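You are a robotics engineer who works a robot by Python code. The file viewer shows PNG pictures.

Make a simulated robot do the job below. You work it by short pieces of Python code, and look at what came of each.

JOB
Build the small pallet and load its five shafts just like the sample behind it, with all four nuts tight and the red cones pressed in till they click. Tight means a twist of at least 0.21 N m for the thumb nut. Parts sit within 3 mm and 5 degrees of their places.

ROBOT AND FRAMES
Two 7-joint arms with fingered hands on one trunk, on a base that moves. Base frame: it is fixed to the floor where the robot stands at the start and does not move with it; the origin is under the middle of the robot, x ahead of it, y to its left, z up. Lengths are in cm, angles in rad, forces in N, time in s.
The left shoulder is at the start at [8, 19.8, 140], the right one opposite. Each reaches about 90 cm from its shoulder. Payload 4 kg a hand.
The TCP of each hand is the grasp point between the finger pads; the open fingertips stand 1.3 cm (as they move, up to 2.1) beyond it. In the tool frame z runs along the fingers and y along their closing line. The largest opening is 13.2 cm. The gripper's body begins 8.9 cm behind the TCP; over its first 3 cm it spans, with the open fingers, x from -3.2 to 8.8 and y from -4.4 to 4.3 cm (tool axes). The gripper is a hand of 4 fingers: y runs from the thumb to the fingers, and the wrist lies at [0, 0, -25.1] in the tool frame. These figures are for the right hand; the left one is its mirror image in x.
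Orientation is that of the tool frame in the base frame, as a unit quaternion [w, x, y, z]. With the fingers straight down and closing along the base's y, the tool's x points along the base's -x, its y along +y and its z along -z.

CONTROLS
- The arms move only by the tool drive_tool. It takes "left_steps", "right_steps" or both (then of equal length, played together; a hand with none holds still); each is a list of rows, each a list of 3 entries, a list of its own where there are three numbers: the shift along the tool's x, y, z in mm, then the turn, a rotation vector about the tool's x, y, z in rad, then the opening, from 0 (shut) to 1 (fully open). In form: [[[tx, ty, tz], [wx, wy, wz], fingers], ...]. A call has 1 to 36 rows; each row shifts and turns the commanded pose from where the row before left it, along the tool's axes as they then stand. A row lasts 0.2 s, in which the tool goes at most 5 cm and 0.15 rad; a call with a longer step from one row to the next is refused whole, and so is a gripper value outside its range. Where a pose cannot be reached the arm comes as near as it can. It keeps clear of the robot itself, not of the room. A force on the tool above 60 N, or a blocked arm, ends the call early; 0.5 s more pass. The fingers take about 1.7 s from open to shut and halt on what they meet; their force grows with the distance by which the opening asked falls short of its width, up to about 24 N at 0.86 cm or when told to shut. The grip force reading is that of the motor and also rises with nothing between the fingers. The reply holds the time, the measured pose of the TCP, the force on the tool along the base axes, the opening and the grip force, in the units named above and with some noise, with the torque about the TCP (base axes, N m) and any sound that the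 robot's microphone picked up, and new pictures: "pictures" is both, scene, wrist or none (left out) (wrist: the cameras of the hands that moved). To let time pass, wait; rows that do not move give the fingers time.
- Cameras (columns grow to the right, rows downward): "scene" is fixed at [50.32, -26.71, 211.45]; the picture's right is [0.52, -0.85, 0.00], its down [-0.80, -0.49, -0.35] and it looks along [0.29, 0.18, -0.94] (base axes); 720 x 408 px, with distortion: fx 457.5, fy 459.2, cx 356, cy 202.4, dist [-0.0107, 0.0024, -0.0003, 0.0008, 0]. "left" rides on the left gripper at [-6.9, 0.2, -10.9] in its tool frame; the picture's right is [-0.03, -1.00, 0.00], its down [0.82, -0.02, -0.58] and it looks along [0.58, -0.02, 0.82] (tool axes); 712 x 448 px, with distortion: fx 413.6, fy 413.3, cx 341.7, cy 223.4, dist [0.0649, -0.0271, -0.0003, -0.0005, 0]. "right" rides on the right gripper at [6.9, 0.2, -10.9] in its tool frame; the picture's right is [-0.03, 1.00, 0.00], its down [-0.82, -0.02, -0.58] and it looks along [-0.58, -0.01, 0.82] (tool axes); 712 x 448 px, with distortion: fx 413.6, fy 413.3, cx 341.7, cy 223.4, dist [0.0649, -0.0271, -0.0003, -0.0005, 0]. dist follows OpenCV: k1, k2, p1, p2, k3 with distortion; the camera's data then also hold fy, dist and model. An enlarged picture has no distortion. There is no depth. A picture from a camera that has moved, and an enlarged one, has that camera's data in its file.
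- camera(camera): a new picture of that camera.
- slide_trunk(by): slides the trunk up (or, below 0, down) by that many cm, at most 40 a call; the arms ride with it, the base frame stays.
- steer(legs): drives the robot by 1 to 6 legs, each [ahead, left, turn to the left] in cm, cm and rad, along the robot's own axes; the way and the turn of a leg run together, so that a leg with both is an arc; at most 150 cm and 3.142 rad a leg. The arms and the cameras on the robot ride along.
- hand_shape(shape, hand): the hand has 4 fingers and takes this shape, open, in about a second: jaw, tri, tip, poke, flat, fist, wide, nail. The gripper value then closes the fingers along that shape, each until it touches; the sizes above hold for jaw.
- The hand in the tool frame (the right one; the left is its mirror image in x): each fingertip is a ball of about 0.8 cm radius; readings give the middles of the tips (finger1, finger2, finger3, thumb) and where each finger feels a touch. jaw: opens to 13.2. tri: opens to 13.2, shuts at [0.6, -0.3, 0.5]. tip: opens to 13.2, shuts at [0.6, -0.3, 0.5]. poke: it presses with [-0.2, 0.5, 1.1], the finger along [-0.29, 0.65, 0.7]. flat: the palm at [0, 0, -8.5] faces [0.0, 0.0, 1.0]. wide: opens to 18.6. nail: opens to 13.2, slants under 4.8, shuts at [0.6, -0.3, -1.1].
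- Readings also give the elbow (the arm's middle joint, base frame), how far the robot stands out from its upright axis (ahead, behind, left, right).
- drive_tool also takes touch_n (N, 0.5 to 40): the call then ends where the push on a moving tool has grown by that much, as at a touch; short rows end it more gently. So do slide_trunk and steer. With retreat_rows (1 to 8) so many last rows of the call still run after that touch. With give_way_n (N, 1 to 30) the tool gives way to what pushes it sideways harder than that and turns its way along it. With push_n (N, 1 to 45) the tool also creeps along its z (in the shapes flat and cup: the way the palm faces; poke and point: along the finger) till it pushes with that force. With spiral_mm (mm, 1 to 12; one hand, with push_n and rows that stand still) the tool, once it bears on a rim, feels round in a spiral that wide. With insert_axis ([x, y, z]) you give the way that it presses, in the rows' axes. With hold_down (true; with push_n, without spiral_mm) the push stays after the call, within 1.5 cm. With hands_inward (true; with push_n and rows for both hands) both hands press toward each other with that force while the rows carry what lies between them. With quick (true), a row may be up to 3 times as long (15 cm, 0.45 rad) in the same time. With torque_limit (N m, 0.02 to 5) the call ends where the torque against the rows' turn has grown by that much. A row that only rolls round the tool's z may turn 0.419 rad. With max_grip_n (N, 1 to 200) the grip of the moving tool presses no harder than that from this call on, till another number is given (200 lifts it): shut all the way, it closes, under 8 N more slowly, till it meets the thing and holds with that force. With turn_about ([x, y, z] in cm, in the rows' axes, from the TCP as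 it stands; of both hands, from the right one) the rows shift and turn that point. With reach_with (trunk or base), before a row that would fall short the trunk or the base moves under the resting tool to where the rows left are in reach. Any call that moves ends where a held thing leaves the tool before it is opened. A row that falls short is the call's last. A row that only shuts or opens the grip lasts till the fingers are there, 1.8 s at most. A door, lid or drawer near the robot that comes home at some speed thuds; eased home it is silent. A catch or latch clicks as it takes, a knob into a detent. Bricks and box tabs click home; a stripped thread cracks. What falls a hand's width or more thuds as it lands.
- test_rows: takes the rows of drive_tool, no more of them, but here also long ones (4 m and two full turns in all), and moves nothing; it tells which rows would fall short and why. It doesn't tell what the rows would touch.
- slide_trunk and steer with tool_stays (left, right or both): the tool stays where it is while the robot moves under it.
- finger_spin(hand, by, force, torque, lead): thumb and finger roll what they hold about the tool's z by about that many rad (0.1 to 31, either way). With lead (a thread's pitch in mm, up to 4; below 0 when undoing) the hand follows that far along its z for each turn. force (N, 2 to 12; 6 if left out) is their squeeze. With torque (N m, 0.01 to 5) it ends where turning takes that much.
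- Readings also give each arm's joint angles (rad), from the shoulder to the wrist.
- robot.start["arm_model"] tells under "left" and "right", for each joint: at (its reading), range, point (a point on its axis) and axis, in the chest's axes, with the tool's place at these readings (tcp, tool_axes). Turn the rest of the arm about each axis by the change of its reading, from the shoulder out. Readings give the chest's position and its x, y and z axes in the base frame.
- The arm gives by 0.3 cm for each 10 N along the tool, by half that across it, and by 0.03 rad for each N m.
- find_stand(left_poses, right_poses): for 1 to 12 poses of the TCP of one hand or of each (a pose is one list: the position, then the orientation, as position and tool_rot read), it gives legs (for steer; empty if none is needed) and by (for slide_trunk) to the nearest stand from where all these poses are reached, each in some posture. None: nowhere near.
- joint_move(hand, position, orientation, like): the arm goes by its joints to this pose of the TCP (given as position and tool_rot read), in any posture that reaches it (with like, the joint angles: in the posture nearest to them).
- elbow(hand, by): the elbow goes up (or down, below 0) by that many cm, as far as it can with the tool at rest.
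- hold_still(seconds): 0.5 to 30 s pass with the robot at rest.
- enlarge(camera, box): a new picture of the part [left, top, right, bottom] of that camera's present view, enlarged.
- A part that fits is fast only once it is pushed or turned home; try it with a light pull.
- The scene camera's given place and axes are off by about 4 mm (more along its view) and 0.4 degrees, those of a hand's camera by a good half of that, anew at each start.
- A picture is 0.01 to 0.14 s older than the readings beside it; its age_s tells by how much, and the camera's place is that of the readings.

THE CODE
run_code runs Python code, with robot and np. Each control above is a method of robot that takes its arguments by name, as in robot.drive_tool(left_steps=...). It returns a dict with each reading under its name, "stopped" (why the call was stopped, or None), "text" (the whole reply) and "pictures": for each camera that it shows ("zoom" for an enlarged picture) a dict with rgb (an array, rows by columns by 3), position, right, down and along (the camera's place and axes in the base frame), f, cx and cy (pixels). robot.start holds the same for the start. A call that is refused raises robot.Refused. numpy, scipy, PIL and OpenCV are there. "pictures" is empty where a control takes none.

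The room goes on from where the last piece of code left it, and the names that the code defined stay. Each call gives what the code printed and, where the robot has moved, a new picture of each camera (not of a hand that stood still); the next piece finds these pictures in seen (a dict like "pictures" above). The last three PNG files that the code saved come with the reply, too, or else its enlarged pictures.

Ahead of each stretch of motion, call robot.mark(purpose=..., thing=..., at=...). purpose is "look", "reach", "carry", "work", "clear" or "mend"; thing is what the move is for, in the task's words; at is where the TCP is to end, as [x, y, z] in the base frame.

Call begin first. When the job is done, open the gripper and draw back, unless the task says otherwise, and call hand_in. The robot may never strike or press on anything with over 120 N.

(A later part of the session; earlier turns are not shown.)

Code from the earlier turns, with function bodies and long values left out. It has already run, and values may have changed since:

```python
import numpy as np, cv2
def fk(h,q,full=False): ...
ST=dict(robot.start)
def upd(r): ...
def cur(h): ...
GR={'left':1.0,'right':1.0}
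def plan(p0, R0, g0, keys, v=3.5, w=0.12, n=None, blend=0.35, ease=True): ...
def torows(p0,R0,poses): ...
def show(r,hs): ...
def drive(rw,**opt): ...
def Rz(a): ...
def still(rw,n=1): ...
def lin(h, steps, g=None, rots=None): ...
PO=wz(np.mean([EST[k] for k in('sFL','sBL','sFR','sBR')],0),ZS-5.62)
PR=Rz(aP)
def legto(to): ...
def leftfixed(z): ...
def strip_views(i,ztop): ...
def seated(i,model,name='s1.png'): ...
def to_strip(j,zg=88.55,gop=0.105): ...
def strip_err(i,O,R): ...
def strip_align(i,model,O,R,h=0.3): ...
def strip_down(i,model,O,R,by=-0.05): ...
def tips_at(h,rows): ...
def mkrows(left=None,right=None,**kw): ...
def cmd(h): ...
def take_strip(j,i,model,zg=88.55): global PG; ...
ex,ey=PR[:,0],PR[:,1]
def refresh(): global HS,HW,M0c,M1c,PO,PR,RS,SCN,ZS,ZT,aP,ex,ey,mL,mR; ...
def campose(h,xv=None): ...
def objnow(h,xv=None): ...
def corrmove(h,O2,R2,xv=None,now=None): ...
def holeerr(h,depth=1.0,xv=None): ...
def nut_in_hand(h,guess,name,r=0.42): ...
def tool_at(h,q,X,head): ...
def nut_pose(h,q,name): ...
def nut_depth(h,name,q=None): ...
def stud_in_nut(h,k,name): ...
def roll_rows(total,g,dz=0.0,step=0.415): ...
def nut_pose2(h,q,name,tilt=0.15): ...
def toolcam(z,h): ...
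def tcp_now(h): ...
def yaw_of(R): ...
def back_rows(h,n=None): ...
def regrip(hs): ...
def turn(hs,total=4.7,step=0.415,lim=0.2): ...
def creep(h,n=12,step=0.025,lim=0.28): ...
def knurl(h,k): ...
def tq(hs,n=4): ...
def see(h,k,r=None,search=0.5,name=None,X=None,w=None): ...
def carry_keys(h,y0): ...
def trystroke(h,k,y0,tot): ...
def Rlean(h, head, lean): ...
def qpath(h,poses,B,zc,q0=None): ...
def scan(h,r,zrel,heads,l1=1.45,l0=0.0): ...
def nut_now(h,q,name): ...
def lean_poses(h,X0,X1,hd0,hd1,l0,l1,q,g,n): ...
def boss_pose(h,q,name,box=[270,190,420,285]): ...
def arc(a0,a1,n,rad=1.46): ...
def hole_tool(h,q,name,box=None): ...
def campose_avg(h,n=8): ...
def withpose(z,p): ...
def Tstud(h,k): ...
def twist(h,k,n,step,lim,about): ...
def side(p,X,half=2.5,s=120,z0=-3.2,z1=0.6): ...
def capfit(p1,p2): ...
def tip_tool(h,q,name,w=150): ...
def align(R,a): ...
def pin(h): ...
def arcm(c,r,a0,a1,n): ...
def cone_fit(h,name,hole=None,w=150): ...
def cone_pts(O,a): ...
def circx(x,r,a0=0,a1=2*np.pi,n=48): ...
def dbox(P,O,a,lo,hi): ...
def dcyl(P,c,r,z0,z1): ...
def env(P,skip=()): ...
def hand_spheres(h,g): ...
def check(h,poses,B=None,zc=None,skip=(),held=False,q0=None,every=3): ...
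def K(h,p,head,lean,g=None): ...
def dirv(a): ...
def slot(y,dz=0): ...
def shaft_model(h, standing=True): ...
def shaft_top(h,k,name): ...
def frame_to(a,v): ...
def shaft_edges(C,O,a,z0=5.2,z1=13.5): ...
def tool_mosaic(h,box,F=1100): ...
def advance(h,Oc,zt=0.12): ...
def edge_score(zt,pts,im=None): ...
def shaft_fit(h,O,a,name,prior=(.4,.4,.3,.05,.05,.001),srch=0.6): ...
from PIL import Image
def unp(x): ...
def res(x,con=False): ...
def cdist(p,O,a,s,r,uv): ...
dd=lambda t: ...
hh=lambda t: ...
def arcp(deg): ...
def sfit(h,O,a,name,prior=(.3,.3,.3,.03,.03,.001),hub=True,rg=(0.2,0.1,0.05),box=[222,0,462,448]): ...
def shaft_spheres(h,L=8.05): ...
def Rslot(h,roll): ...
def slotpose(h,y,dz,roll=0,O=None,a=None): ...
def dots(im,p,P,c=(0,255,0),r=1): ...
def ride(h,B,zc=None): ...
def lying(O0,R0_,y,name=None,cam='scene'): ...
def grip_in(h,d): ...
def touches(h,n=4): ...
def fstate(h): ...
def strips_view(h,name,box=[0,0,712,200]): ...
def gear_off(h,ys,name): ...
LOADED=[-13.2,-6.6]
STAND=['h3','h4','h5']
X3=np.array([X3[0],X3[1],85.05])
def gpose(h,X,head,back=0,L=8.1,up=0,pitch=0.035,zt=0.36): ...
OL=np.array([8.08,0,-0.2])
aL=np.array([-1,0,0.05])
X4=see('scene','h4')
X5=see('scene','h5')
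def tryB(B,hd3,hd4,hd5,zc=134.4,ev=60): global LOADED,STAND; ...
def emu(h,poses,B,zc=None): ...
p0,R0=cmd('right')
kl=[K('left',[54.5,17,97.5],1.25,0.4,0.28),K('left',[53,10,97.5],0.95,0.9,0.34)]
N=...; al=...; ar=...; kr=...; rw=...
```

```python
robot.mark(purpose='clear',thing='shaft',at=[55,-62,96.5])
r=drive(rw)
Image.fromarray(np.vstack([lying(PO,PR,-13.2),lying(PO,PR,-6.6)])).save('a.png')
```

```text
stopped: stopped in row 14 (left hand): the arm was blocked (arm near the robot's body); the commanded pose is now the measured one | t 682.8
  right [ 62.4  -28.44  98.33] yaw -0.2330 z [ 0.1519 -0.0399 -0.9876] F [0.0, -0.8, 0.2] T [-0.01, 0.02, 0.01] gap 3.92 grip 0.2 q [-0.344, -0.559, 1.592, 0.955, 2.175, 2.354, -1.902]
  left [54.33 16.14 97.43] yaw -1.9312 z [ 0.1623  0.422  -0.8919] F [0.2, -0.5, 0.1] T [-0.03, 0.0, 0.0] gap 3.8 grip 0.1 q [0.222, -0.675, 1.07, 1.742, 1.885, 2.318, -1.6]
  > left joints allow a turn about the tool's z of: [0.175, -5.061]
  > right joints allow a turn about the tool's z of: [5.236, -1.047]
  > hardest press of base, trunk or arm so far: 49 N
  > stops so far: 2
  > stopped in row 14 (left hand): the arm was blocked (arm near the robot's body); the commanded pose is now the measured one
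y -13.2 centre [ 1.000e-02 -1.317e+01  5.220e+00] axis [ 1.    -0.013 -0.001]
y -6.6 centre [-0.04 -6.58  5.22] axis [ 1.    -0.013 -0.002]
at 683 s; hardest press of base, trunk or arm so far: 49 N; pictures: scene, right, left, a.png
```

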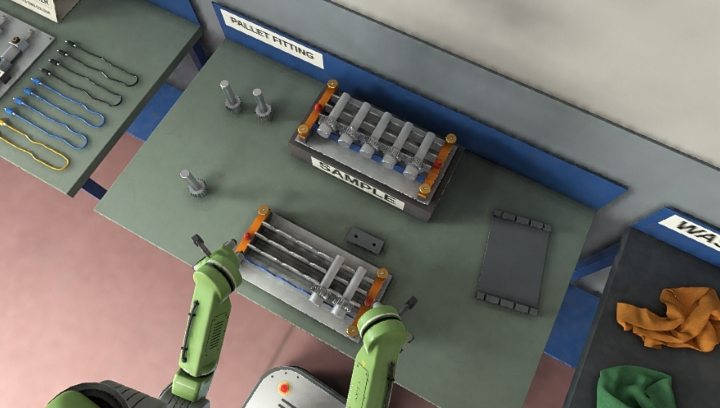

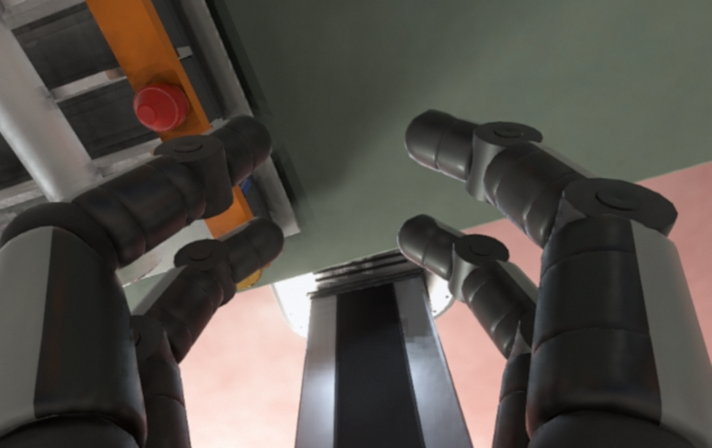

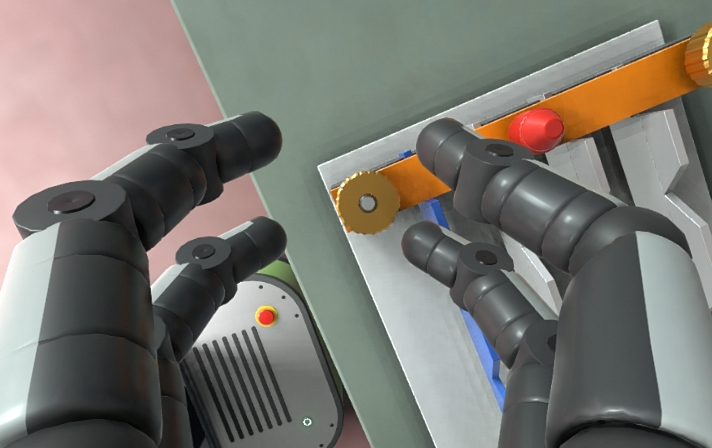

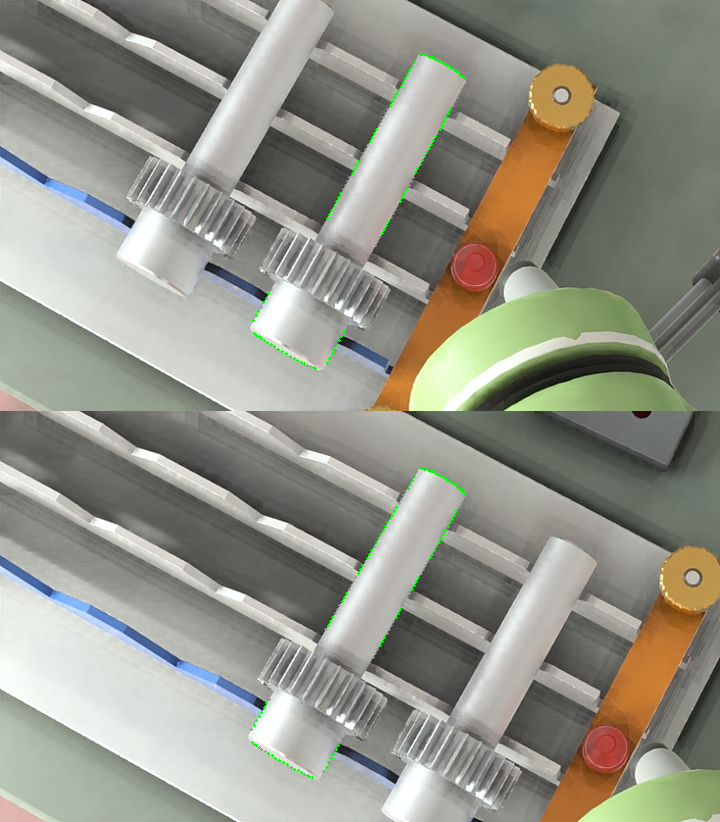

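```python
def bodyclr(h,poses,B=None,zc=None,q0=None):
    B=np.array(ST['robot x, y, heading']) if B is None else np.array(B); zc=ST['chest position'][2] if zc is None else zc
    o=qpath(h,poses,B,zc,q0); P=np.array([fk(h,q,True)[2][2] for q,e in o]); P[:,1]=np.abs(P[:,1])
    c=np.hypot(np.maximum(P[:,0]+2.4,0),P[:,1])   # rough: blocked at (-2.4,17.45)
    i=c.argmin(); print('   upper arm: min',c[i].round(1),'at',i,P[i].round(1),'first',c[0].round(1),'last',P[-1].round(1))
for h in('left','right'): print(h,fk(h,np.array(ST[h+'_joint angles']),True)[2][2].round(1))
GR['left']=0.29; GR['right']=0.3
p0,R0=cmd('right')
ar=plan(p0,R0,0.3,[K('right',[66.5,-45,96.3],-0.35,0.03),K('right',[59.5,-63.5,95.3],-0.6,0.0)])
check('right',ar,every=4); bodyclr('right',ar)
rw={'right_steps':torows(p0,R0,ar)}; print(robot.test_rows(**rw)['text'])
B=(21,11,0); p0,R0=ride('left',B); hd3=0.45; pg,Rg=gpose('left',X3,hd3); pb,_=gpose('left',X3,hd3,2.6); print(p0)
k1=[K('left',[61,42,96.8],0.95,0.8,0.32),K('left',[61.3,37.5,95.8],0.72,1.22,0.34),K('left',pb-dirv(hd3)*1.8+[0,0,0.7],hd3+0.08,1.53,0.34),(pb,Rg,0.34)]
a1=plan(p0,R0,0.29,k1,v=3,w=0.11); check('left',a1,B=B,every=3); bodyclr('left',a1,B)
```

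```text
left [ -2.4  17.4 -13.1]
right [ -0.5 -22.7 -14.2]
right n 13 ik err 0.001 max dq 0.09 {}
    0 [-0.31 -0.53  1.58  0.93  2.19  2.35 -1.92] 0.0
    4 [ 0.02 -0.38  1.55  0.74  2.25  2.35 -2.15] 0.0
    8 [ 0.34 -0.34  1.55  0.66  2.27  2.35 -2.31] 0.0
    12 [ 0.58 -0.27  1.52  0.59  2.28  2.33 -2.41] 0.001
    12 [ 0.58 -0.27  1.52  0.59  2.28  2.33 -2.41] 0.001
   upper arm: min 18.2 at 10 [  3.4  17.3 -16. ] first 22.5 last [  4.1  17.3 -16.2]
every row is in reach
right fingertips at the last pose, as now bent (base frame): [[59.4, -66.7, 94.8], [56.5, -64.7, 94.8], [59.5, -60.3, 94.7], [62.5, -62.3, 94.8]]
[59.79590483 47.51219989 97.48275576]
left n 15 ik err 0.000 max dq 0.16 {'table': (3.4, 14, 23), 'h3': (1.0, 6, 16)}
    0 [ 0.19 -0.67  1.04  1.76  1.89  2.28 -1.57] 0.0
    3 [-0.06 -0.74  0.85  1.94  1.87  1.99 -1.32] 0.0
    6 [-0.34 -0.8   0.64  2.01  1.73  1.7  -0.96] 0.0
    9 [-0.56 -0.8   0.47  1.94  1.46  1.52 -0.59] 0.0
    12 [-0.55 -0.7   0.3   1.77  1.15  1.27 -0.15] 0.0
    14 [-0.39 -0.66  0.24  1.72  1.01  1.04  0.11] 0.0
   upper arm: min 17.7 at 0 [ -2.4  17.7 -13.1] first 17.7 last [ -1.7  23.7 -13.2]
at 683 s; hardest press of base, trunk or arm so far: 49 N; pictures: scene
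```

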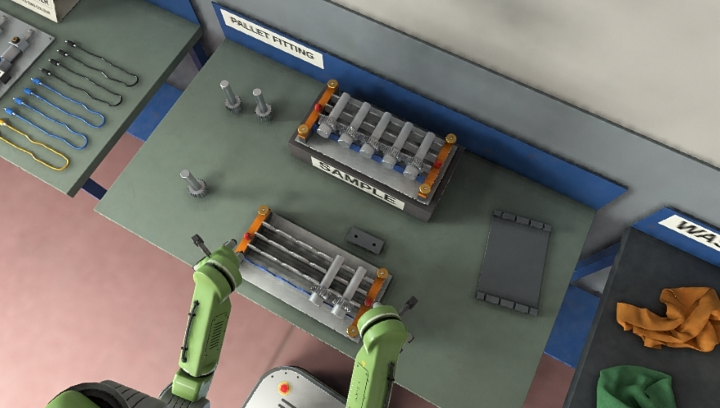

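```python
p0,R0=cmd('right')
ar=plan(p0,R0,0.3,[K('right',[66,-42,96.6],-0.3,0.04),K('right',[64.3,-56,95.6],-0.4,0.0)]); bodyclr('right',ar)
rw={'right_steps':torows(p0,R0,ar)}; t=robot.test_rows(**rw)['text']; print(t)
if 'every row' in t:
    robot.mark(purpose='clear',thing='shaft',at=[64.3,-56,95.6]); r=drive(rw)
    if not r['stopped']:
        robot.mark(purpose='reach',thing='shaft',at=[float(x) for x in pg])
        r=upd(robot.steer(legs=[legto([21,11,0])])); show(r,['right','left']); print(ST['robot x, y, heading'],ST['chest position'])
```

```text
upper arm: min 19.4 at 7 [  3.   18.6 -16. ] first 22.5 last [  4.4  18.4 -16.4]
every row is in reach
right fingertips at the last pose, as now bent (base frame): [[64.9, -59.2, 95.1], [61.6, -57.8, 95.1], [63.7, -52.8, 95.0], [67.0, -54.2, 95.1]]
stopped: None | t 686.2
  right [ 64.23 -56.02  95.56] yaw -0.3968 z [-3.9e-03  8.0e-04 -1.0e+00] F [-0.2, 0.6, 1.5] T [-0.04, 0.0, 0.01] gap 3.92 grip 0.1 q [0.375, -0.236, 1.487, 0.613, 2.251, 2.372, -2.438]
  > right joints allow a turn about the tool's z of: [5.76, -0.698]
  > hardest press of base, trunk or arm so far: 49 N
  > stops so far: 2
stopped: None | t 689.1
  right [ 69.62 -25.54  95.39] yaw -0.4046 z [-0.0012  0.0043 -1.    ] F [0.7, -0.2, -0.2] T [0.02, -0.01, 0.0] gap 3.92 grip 0.0 q [0.375, -0.237, 1.489, 0.613, 2.251, 2.374, -2.438]
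  left [60.08 46.63 97.53] yaw -1.9371 z [ 0.1688  0.4271 -0.8883] F [-0.8, -0.5, -1.3] T [0.01, 0.01, 0.02] gap 3.81 grip 0.0 q [0.223, -0.682, 1.082, 1.742, 1.878, 2.33, -1.613]
  > hardest press of base, trunk or arm so far: 49 N
  > stops so far: 2
[21.3, 10.45, -0.003] [21.56, 10.28, 133.58]
at 689 s; hardest press of base, trunk or arm so far: 49 N; pictures: scene, right, left
```

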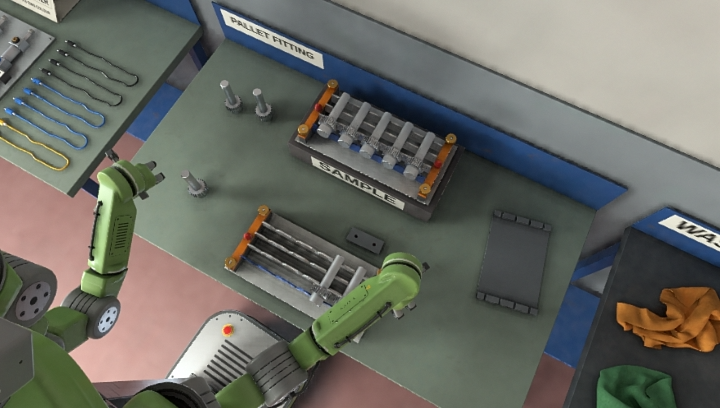

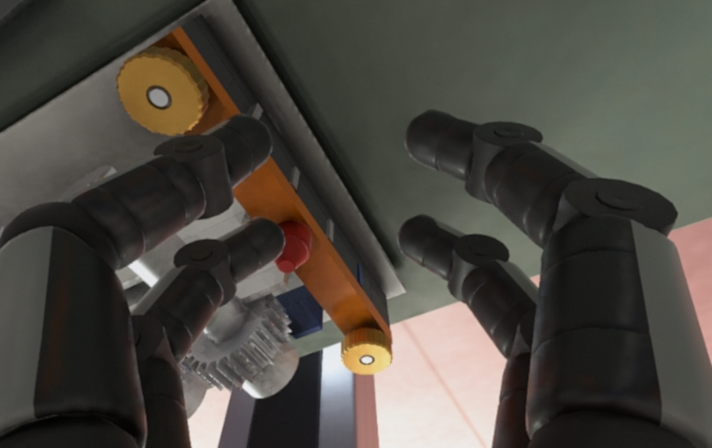

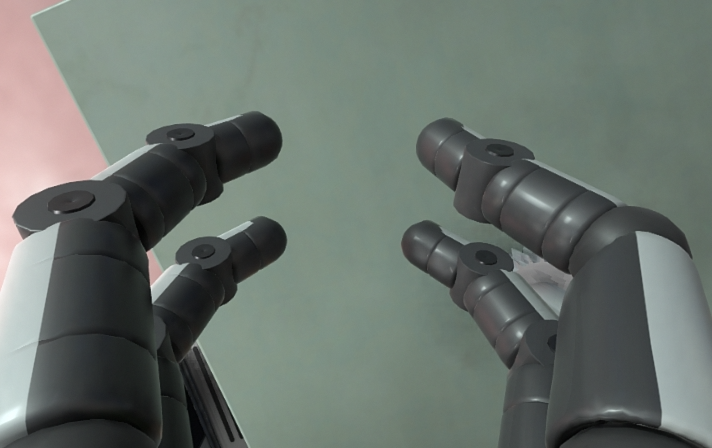

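```python
p0,R0=cmd('left'); hd3=0.42; pg,Rg=gpose('left',X3,hd3); pb,_=gpose('left',X3,hd3,2.6)
k1=[K('left',[60.3,41.5,96.8],0.9,0.8,0.32),K('left',[60.5,36.8,95.8],0.66,1.22,0.34),K('left',pb-dirv(hd3)*1.8+[0,0,0.7],hd3+0.06,1.53,0.34),(pb,Rg,0.34)]
a1=plan(p0,R0,0.29,k1,v=3,w=0.11); check('left',a1,every=4); bodyclr('left',a1)
rw={'left_steps':torows(p0,R0,a1)}; t=robot.test_rows(**rw)['text']; print(t)
if 'every row' in t:
    r=drive(rw); pT,RT=cur('left')
    Ot,at_=sfit('left',RT.T@(X3-pT),RT.T@np.array([0,0,1.]),'a.png',rg=(0.3,0.2,0.1,0.05)); print(RT.T@(X3-pT),RT.T@np.array([0,0,1.]))
```

```text
left n 15 ik err 0.000 max dq 0.18 {'table': (3.4, 14, 23), 'h3': (1.2, 14, 0)}
    0 [ 0.2  -0.68  1.05  1.77  1.89  2.28 -1.59] 0.0
    4 [-0.12 -0.81  0.77  2.04  1.9   1.86 -1.27] 0.0
    8 [-0.5  -0.87  0.5   2.07  1.61  1.53 -0.72] 0.0
    12 [-0.49 -0.74  0.26  1.85  1.18  1.15 -0.11] 0.0
    14 [-0.32 -0.67  0.19  1.77  0.99  0.93  0.18] 0.0
   upper arm: min 17.6 at 0 [ -2.5  17.6 -13. ] first 17.6 last [ -2.1  23.  -13.1]
every row is in reach
left fingertips at the last pose, as now bent (base frame): [[64.4, 38.9, 94.8], [64.5, 39.1, 91.2], [66.7, 34.0, 91.2], [66.7, 33.9, 94.8]]
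stopped: None | t 692.5
  left [64.84 36.27 93.  ] yaw 0.3399 z [0.9125 0.4079 0.0327] F [0.0, 0.2, -0.7] T [0.03, 0.0, 0.0] gap 4.25 grip 0.1 q [-0.346, -0.693, 0.216, 1.782, 1.011, 0.955, 0.15]
  > left joints allow a turn about the tool's z of: [3.316, -2.793]
  > hardest press of base, trunk or arm so far: 49 N
  > stops so far: 2
left hub end [8.14 0.3  2.85] axis [-0.997  -0.0597  0.0492] | at near pair [-0.08  3.17] at far pair [-0.3   3.34]
[ 8.04835888 -0.1129011   2.86730441] [-0.99946207 -0.00263567  0.03268988]
at 693 s; hardest press of base, trunk or arm so far: 49 N; pictures: scene, left, a.png
```

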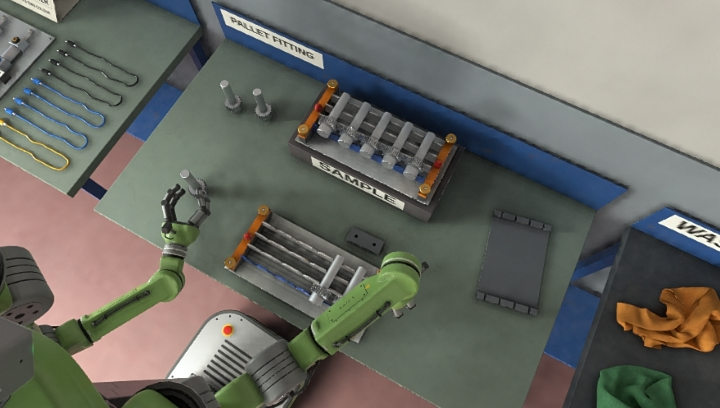

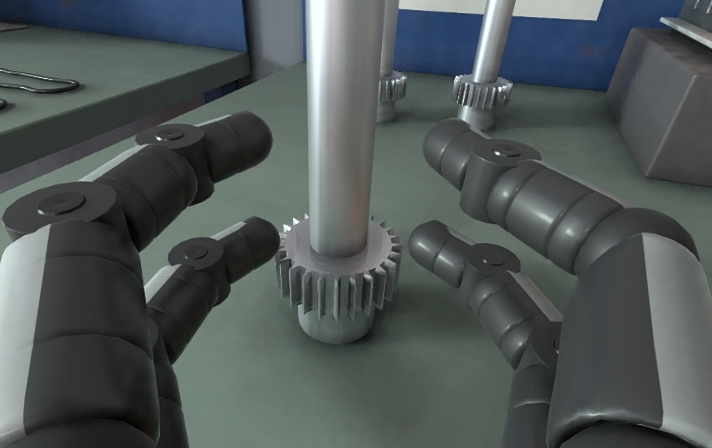

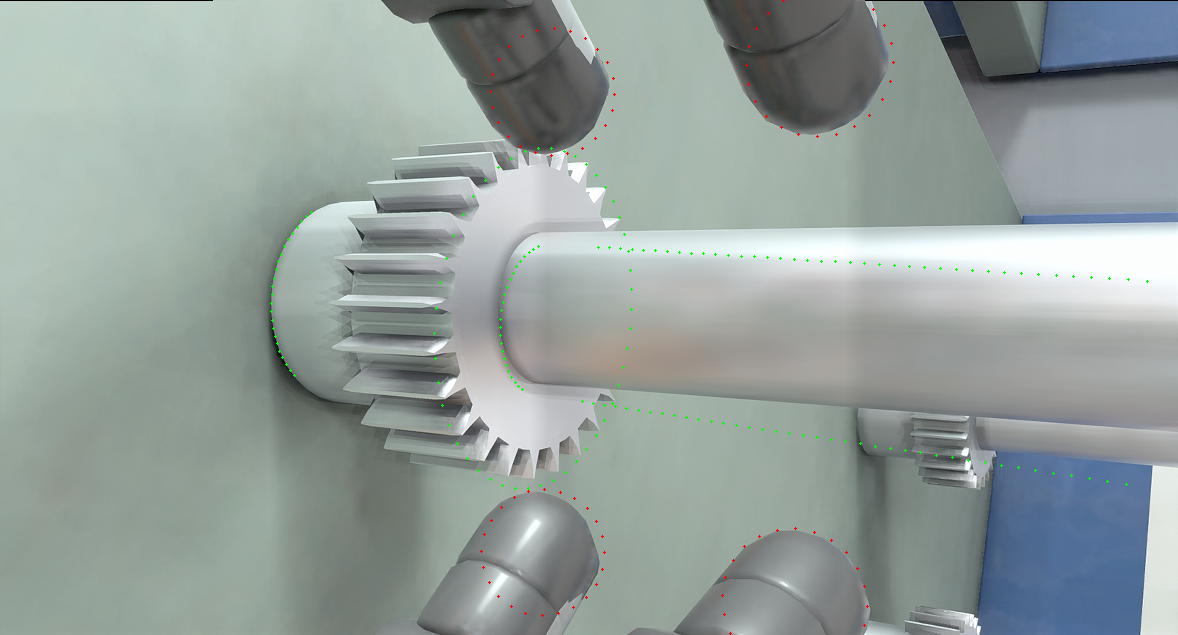

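```python
Ot,at_=sfit('left',np.array([8.1,0.28,2.8]),np.array([-1,0,0.033]),'a.png',rg=(0.2,0.1,0.05),prior=(.3,.3,.3,.01,.01,.001)); print(ST['left_fingertips'])
```

```text
left hub end [8.18 0.23 2.91] axis [-0.9995 -0.002   0.0326] | at near pair [0.21 3.12] at far pair [0.21 3.24]
[[-1.85, 3.04, 0.63], [1.74, 3.02, 0.47], [1.77, -2.93, 0.52], [-1.73, -2.97, 0.58]]
at 693 s; hardest press of base, trunk or arm so far: 49 N; pictures: a.png
```

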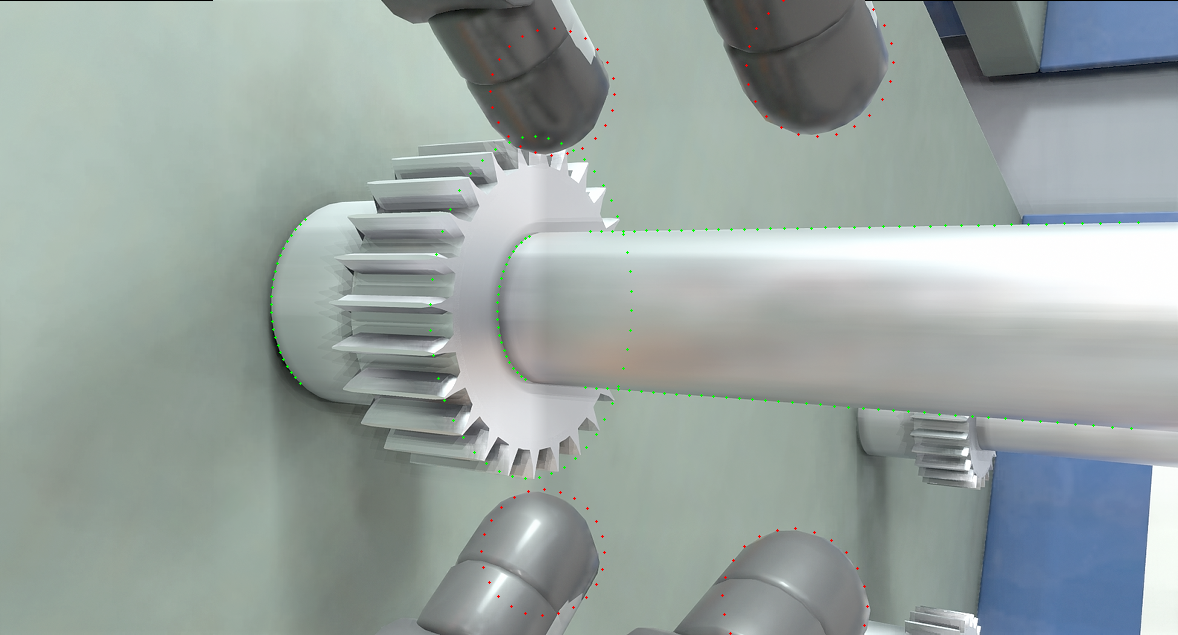

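```python
def grip_in(h,d):
    d=np.array(d)*10; g=GR[h]
    rows=[[list(map(float,d*w)),[0,0,0],g_] for w,g_ in zip((0.15,0.27,0.27,0.19,0.09,0.03),(g,g,0.31,0.28,0.25,0.22))]
    r=drive({h+'_steps':rows+[[[0,0,0],[0,0,0],0.22]]+[[[0,0,0],[0,0,0],0.0]]*3},max_grip_n=4); fstate(h); return r
robot.mark(purpose='reach',thing='shaft',at=[float(x) for x in pg])
r=grip_in('left',[0.04,0.19,2.82])
Ot,at_=sfit('left',np.array([8.12,0.04,0.09]),np.array([-1,0,0.033]),'a.png',rg=(0.3,0.2,0.1,0.05),prior=(.3,.3,.3,.01,.01,.001)); print(ST['left_fingertips'])
```

```text
stopped: None | t 695.4
  left [67.62 37.47 93.02] yaw 0.3058 z [0.912  0.4092 0.0296] F [2.0, 0.7, -0.2] T [-0.05, -0.01, -0.01] gap 2.07 grip 3.8 q [-0.199, -0.639, 0.225, 1.751, 1.007, 0.785, 0.223]
  > left_mean force: [0.51, 0.22, -0.23]
  > left_touch: [[-1.78, 1.09, 0.34], [1.82, 1.11, 0.3], [1.87, -1.31, 0.38], [-1.75, -1.22, 0.34]]
  > right_mean force: [0.3, -0.1, 0.09]
  > left joints allow a turn about the tool's z of: [3.316, -2.793]
  > hardest press of base, trunk or arm so far: 49 N
  > stops so far: 2
   gap 2.07 tips gap 1.86 D 0.21 tip z 0.47 grip 3.8
left hub end [ 8.19 -0.01 -0.05] axis [-0.9995 -0.0027  0.03  ] | at near pair [-0.02  0.14] at far pair [-0.03  0.25]
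[[-1.84, 1.69, 0.45], [1.73, 1.69, 0.54], [1.79, -1.84, 0.41], [-1.73, -1.7, 0.5]]
at 695 s; hardest press of base, trunk or arm so far: 49 N; pictures: scene, left, a.png
```

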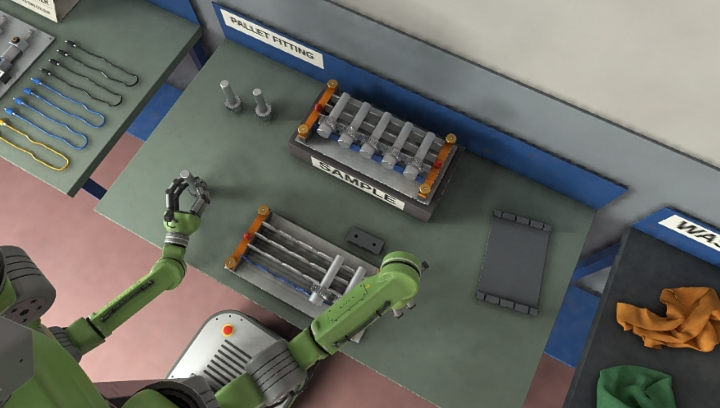

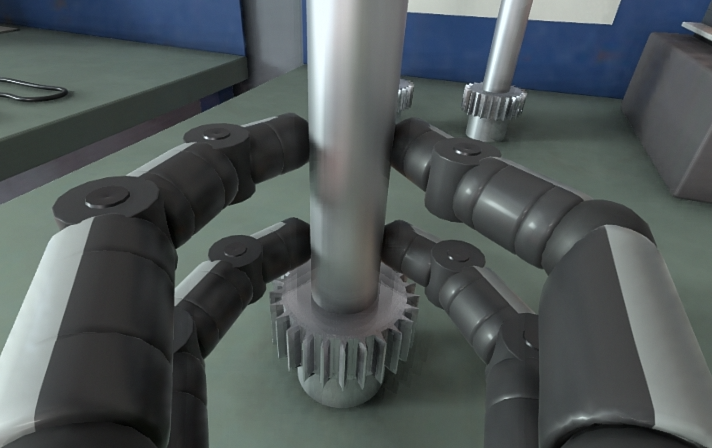

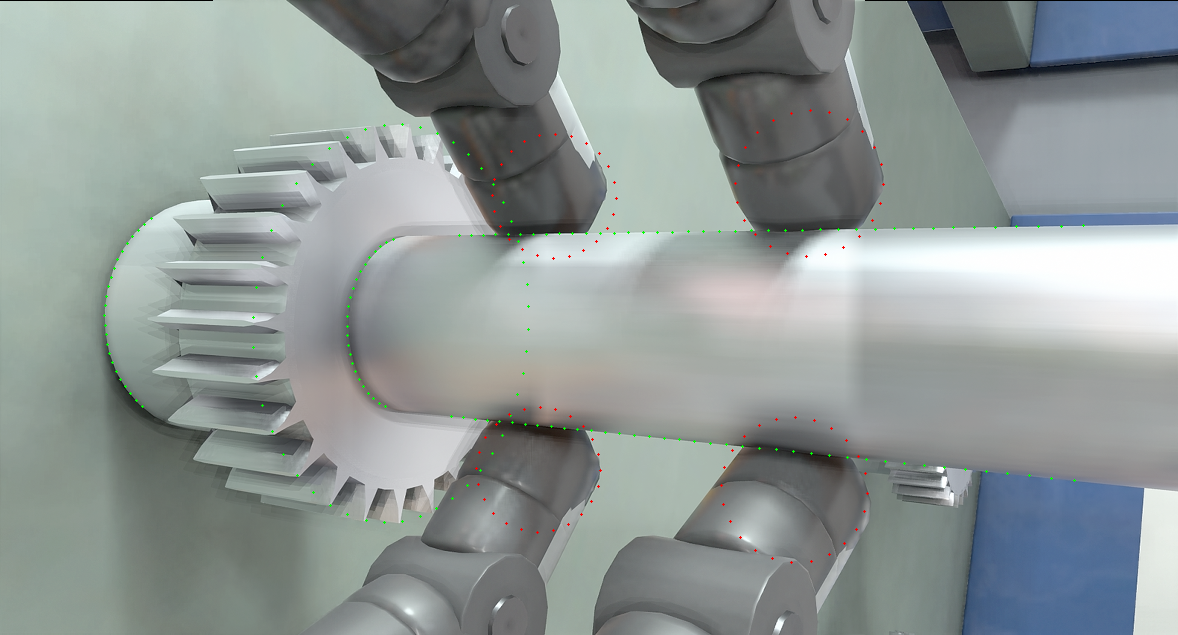

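```python
r=drive({'left_steps':[[[0,0,0],[0,0,0],0.22],[[0.4,0,-0.9],[0,0.008,0],0.22],[[0.4,0,-0.9],[0,0.008,0],0.22],[[0,0,0],[0,0,0],0.22]]+[[[0,0,0],[0,0,0],0.0]]*3}) if False else None
r=drive({'left_steps':[[[0,0,0],[0,0,0],0.22],[[0.4,0,-0.9],[0,-0.006,0],0.22],[[0.4,0,-0.9],[0,-0.006,0],0.22],[[0,0,0],[0,0,0],0.22]]+[[[0,0,0],[0,0,0],0.0]]*3}); fstate('left')
Ot,at_=sfit('left',np.array([8.1,0.0,0.05]),np.array([-1,0,0.04]),'a.png',rg=(0.3,0.2,0.1,0.05),prior=(.3,.3,.3,.01,.01,.001))
zn=(Ot+at_*(Ot[0]-1.8))[2]
if 0.2<zn<0.42:
    r=drive({'left_steps':[[[0,0,0],[0,0,0],0.0]]*5},max_grip_n=22); fstate('left')
    Ot,at_=sfit('left',Ot,at_,'a.png',rg=(0.3,0.2,0.1,0.05),prior=(.3,.3,.3,.01,.01,.001))
```

```text
stopped: None | t 698.7
  left [67.59 37.41 92.9 ] yaw 0.4270 z [0.9107 0.4104 0.0463] F [-0.2, 0.7, 0.5] T [0.03, -0.03, -0.02] gap 1.89 grip 4.2 q [-0.208, -0.63, 0.213, 1.74, 0.972, 0.806, 0.244]
  > left_mean force: [-0.08, 0.51, 0.16]
  > left_touch: [[-1.82, 1.25, 0.66], [1.75, 1.18, 0.38], [1.87, -1.19, 0.55], [-1.83, -1.23, 0.54]]
  > right_mean force: [0.18, -0.01, 0.13]
  > left joints allow a turn about the tool's z of: [3.316, -2.793]
  > hardest press of base, trunk or arm so far: 49 N
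  > stops so far: 2
   gap 1.89 tips gap 1.92 D -0.03 tip z 0.51 grip 4.2
left hub end [ 8.04  0.01 -0.02] axis [-9.989e-01 -7.000e-04  4.700e-02] | at near pair [0.   0.28] at far pair [-0.    0.45]
stopped: None | t 699.8
  left [67.55 37.42 92.95] yaw 0.3963 z [0.9113 0.4092 0.046 ] F [2.7, 0.7, 1.5] T [0.04, -0.12, 0.05] gap 1.91 grip 22.1 q [-0.206, -0.628, 0.213, 1.738, 0.969, 0.806, 0.25]
  > left_mean force: [2.05, 1.06, 1.24]
  > left_touch: [[-1.84, 1.27, 0.4], [1.87, 1.24, 0.44], [1.84, -1.14, 0.37], [-1.85, -1.19, 0.42]]
  > right_mean force: [0.08, 0.32, -0.02]
  > left joints allow a turn about the tool's z of: [3.316, -2.793]
  > hardest press of base, trunk or arm so far: 49 N
  > stops so far: 2
   gap 1.91 tips gap 1.82 D 0.09 tip z 0.47 grip 22.1
left hub end [ 8.04  0.02 -0.11] axis [-0.9988  0.      0.0484] | at near pair [0.02 0.19] at far pair [0.02 0.36]
at 700 s; hardest press of base, trunk or arm so far: 49 N; pictures: scene, left, a.png
```

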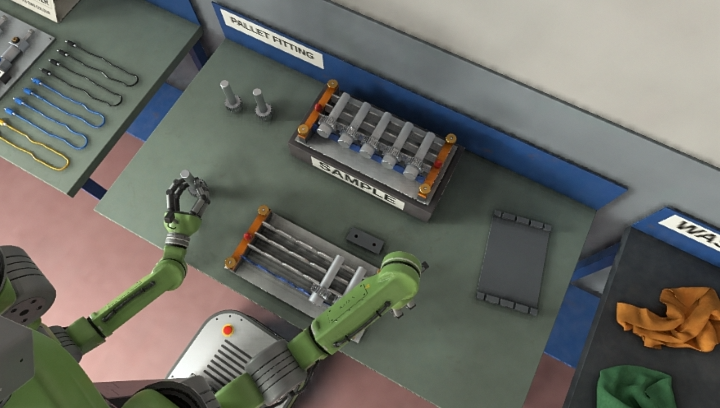

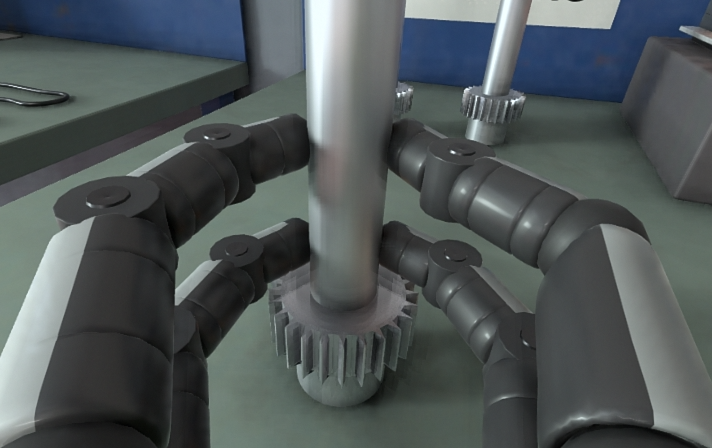

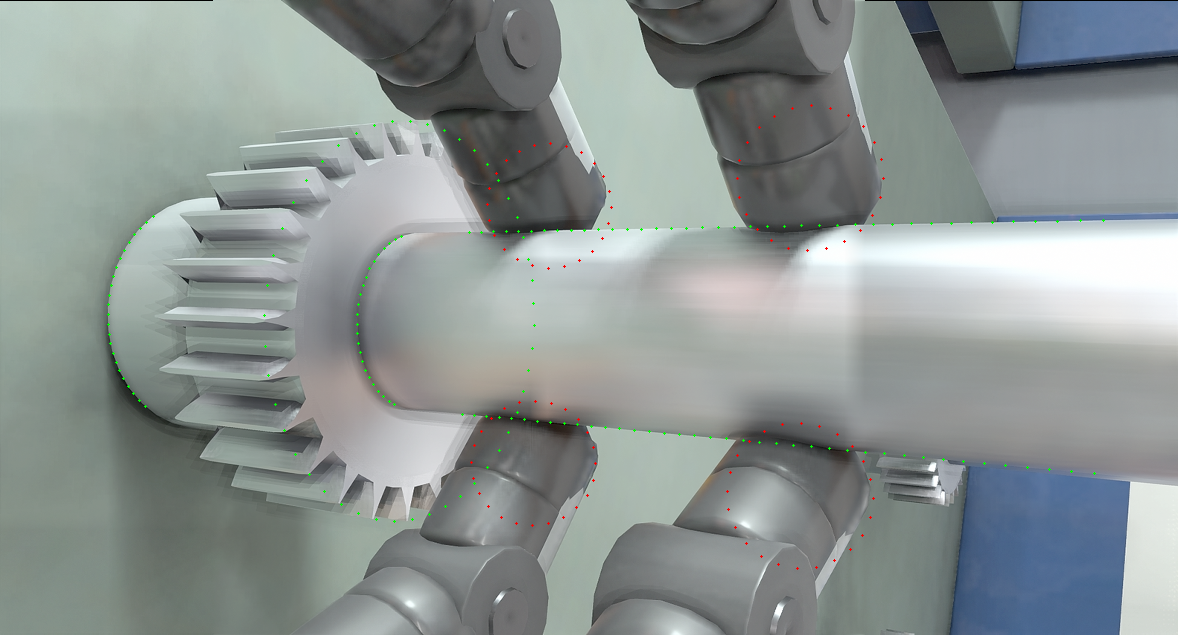

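```python
STAND=['h4','h5']; p0,R0=cmd('left'); pl=p0+[0,0,0.9]
pe,Re=slotpose('left',13.2,3.5,0.18,O=Ot,a=at_)
k2=[K('left',[68.5,36.5,96.2],0.5,1.3),K('left',[69,32.5,96.2],0.45,0.85),K('left',[68,26.5,97],0.3,0.42)]
k3=[(pe+[0.5,6,2.6],Rlean('left',0.13,0.15),None),(pe+[0,0.8,1.5],Re,None),(pe,Re,None)]
a2=plan(pl,R0,0,k2,v=2.0,w=0.075); a3=plan(k2[-1][0],k2[-1][1],0,k3,v=2.0,w=0.07)
q=check('left',a2,held=True,every=5); check('left',a3,held=True,q0=q,every=5); bodyclr('left',a2+a3)
ok=emu('left',[(pl,R0,0)]+a2+a3+[(pe-[0,0,3.5],Re,0)],ST['robot x, y, heading'])
if ok:
    robot.mark(purpose='carry',thing='shaft',at=[float(x) for x in pe-[0,0,3.5]])
    r=drive(still(lin('left',[[0,0,d] for d in(0.1,0.15,0.15,0.15,0.2,0.15)]),2)); fstate('left')
    Ot,at_=sfit('left',Ot,at_,'a.png',rg=(0.3,0.2,0.1,0.05),prior=(.3,.3,.3,.02,.02,.001))
    if not r['stopped'] and r['left_mean force'][2]<-7.5 and Ot[0]<8.35:
        r=drive(still(mkrows(left=k2,v=2.0,w=0.075),1)); fstate('left')
        Ot,at_=sfit('left',Ot,at_,'a.png',rg=(0.5,0.3,0.1,0.05),prior=(.3,.3,.3,.04,.04,.001))
```

```text
left n 19 ik err 0.001 max dq 0.20 {'table': (0.1, 0, 26)}
    0 [-0.2  -0.66  0.25  1.78  1.07  0.78  0.16] 0.0
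    5 [-0.29 -0.79  0.59  1.88  1.79  1.03 -0.68] 0.0
    10 [-0.27 -0.8   0.86  1.85  2.14  1.44 -1.26] 0.0
    15 [-0.24 -0.73  1.13  1.67  2.21  1.95 -1.7 ] 0.0
    18 [-0.23 -0.68  1.24  1.54  2.19  2.14 -1.85] 0.001
left n 12 ik err 0.001 max dq 0.12 {'pallet': (-0.0, 11, 27)}
    0 [-0.24 -0.68  1.26  1.52  2.18  2.16 -1.86] 0.001
    5 [-0.39 -0.57  1.44  1.21  2.08  2.47 -2.03] 0.0
    10 [-0.6  -0.29  1.44  0.76  1.88  2.62 -2.06] 0.001
    11 [-0.61 -0.27  1.41  0.77  1.89  2.61 -2.04] 0.0
   upper arm: min 21.8 at 0 [ -2.3  21.8 -13.2] first 21.8 last [  4.1  22.4 -16.2]
   test: ['every row is in reach'] 33
stopped: None | t 701.5
  left [67.47 37.27 93.71] yaw 0.4084 z [0.9114 0.4092 0.0433] F [0.3, -0.1, -7.9] T [0.03, 0.0, -0.02] gap 1.93 grip 22.2 q [-0.215, -0.653, 0.234, 1.77, 1.011, 0.803, 0.201]
  > left_mean force: [0.05, 0.4, -8.66]
  > left_touch: [[-1.74, 1.15, 0.47], [1.87, 1.17, 0.42], [1.78, -1.21, 0.33], [-1.84, -1.21, 0.42]]
  > right_mean force: [-0.15, -0.25, -0.15]
  > left joints allow a turn about the tool's z of: [3.316, -2.793]
  > hardest press of base, trunk or arm so far: 49 N
  > stops so far: 2
   gap 1.93 tips gap 1.75 D 0.18 tip z 0.46 grip 22.2
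left hub end [ 8.05  0.04 -0.23] axis [-0.9983 -0.0028  0.0575] | at near pair [0.03 0.13] at far pair [0.02 0.33]
stopped: None | t 706.1
  left [68.25 26.45 97.12] yaw -2.8422 z [ 0.3909  0.1223 -0.9123] F [0.0, 0.1, -9.0] T [0.06, -0.24, -0.01] gap 1.96 grip 22.6 q [-0.236, -0.672, 1.22, 1.562, 2.173, 2.159, -1.859]
  > left_touch: [[-1.82, 1.29, 0.48], [1.78, 1.15, 0.42], [1.84, -1.1, 0.41], [-1.74, -1.19, 0.42]]
  > left joints allow a turn about the tool's z of: [1.222, -5.236]
  > hardest press of base, trunk or arm so far: 49 N
  > stops so far: 2
   gap 1.96 tips gap 1.67 D 0.29 tip z 0.44 grip 22.6
left hub end [7.9  0.01 0.02] axis [-0.9995  0.0039  0.031 ] | at near pair [0.03 0.21] at far pair [0.05 0.32]
at 706 s; hardest press of base, trunk or arm so far: 49 N; pictures: scene, left, a.png
```

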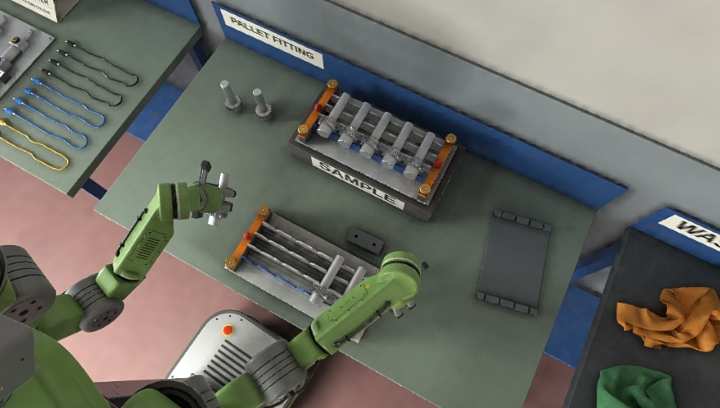

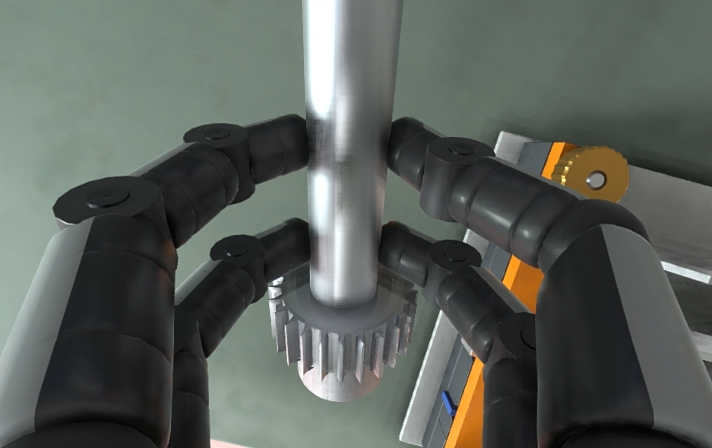

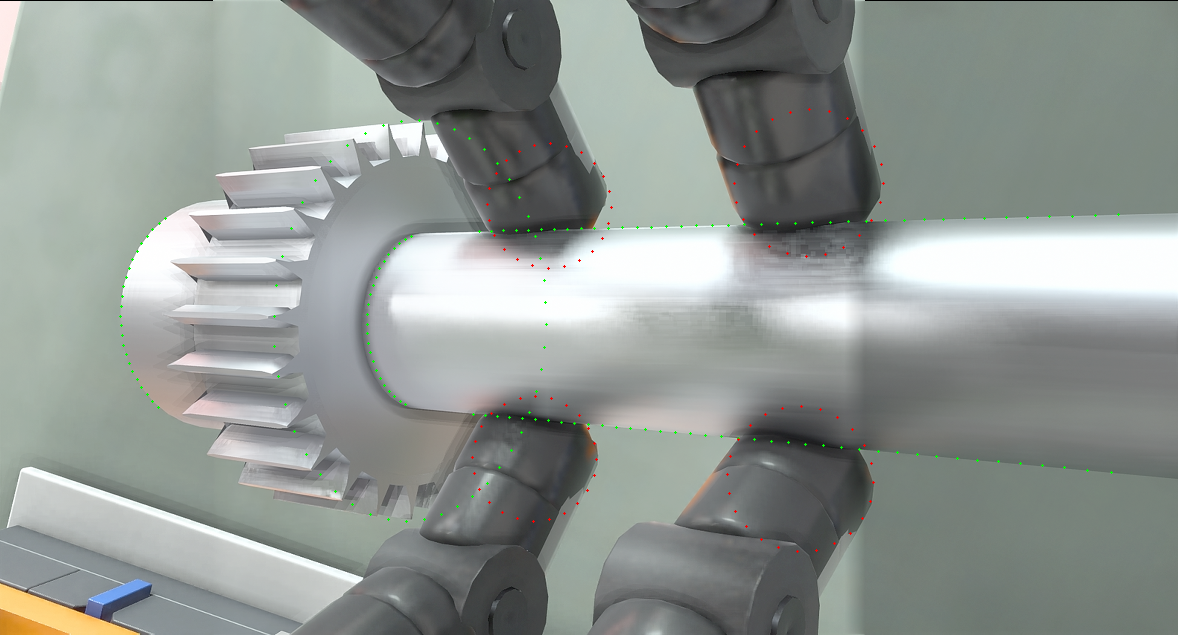

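```python
pe,Re=slotpose('left',13.2,3.6,0.17,O=Ot,a=at_); pe=pe+ex*0.08
k3=[(pe+[0.5,6,2.6],Rlean('left',0.13,0.15),None),(pe+[0,0.8,1.5],Re,None),(pe,Re,None)]
r=drive(still(mkrows(left=k3,v=2.0,w=0.07),1)); fstate('left')
Ot,at_=sfit('left',Ot,at_,'a.png',rg=(0.3,0.1,0.05),prior=(.3,.3,.3,.04,.04,.001))
pT,RT=cur('left'); print('hub end in pallet',(PR.T@(pT+RT@Ot-PO)).round(2),(PR.T@RT@at_).round(4))
strips_view('left','b.png')
```

```text
stopped: None | t 709.7
  left [64.98 10.8  95.45] yaw -3.0899 z [ 0.0214  0.168  -0.9855] F [-0.3, -0.6, -8.9] T [0.02, -0.28, 0.02] gap 1.92 grip 22.3 q [-0.597, -0.286, 1.421, 0.777, 1.895, 2.62, -2.056]
  > left_touch: [[-1.84, 1.22, 0.51], [1.8, 1.19, 0.5], [1.91, -1.21, 0.46], [-1.83, -1.22, 0.55]]
  > left joints allow a turn about the tool's z of: [1.047, -5.236]
  > hardest press of base, trunk or arm so far: 49 N
  > stops so far: 2
   gap 1.92 tips gap 1.64 D 0.28 tip z 0.51 grip 22.3
left hub end [ 7.91 -0.07  0.24] axis [-0.9999  0.0112  0.0059] | at near pair [-0.    0.28] at far pair [0.04 0.3 ]
hub end in pallet [-6.81 13.4   8.71] [0.9996 0.0028 0.0265]
at 710 s; hardest press of base, trunk or arm so far: 49 N; pictures: scene, left, a.png, b.png
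```

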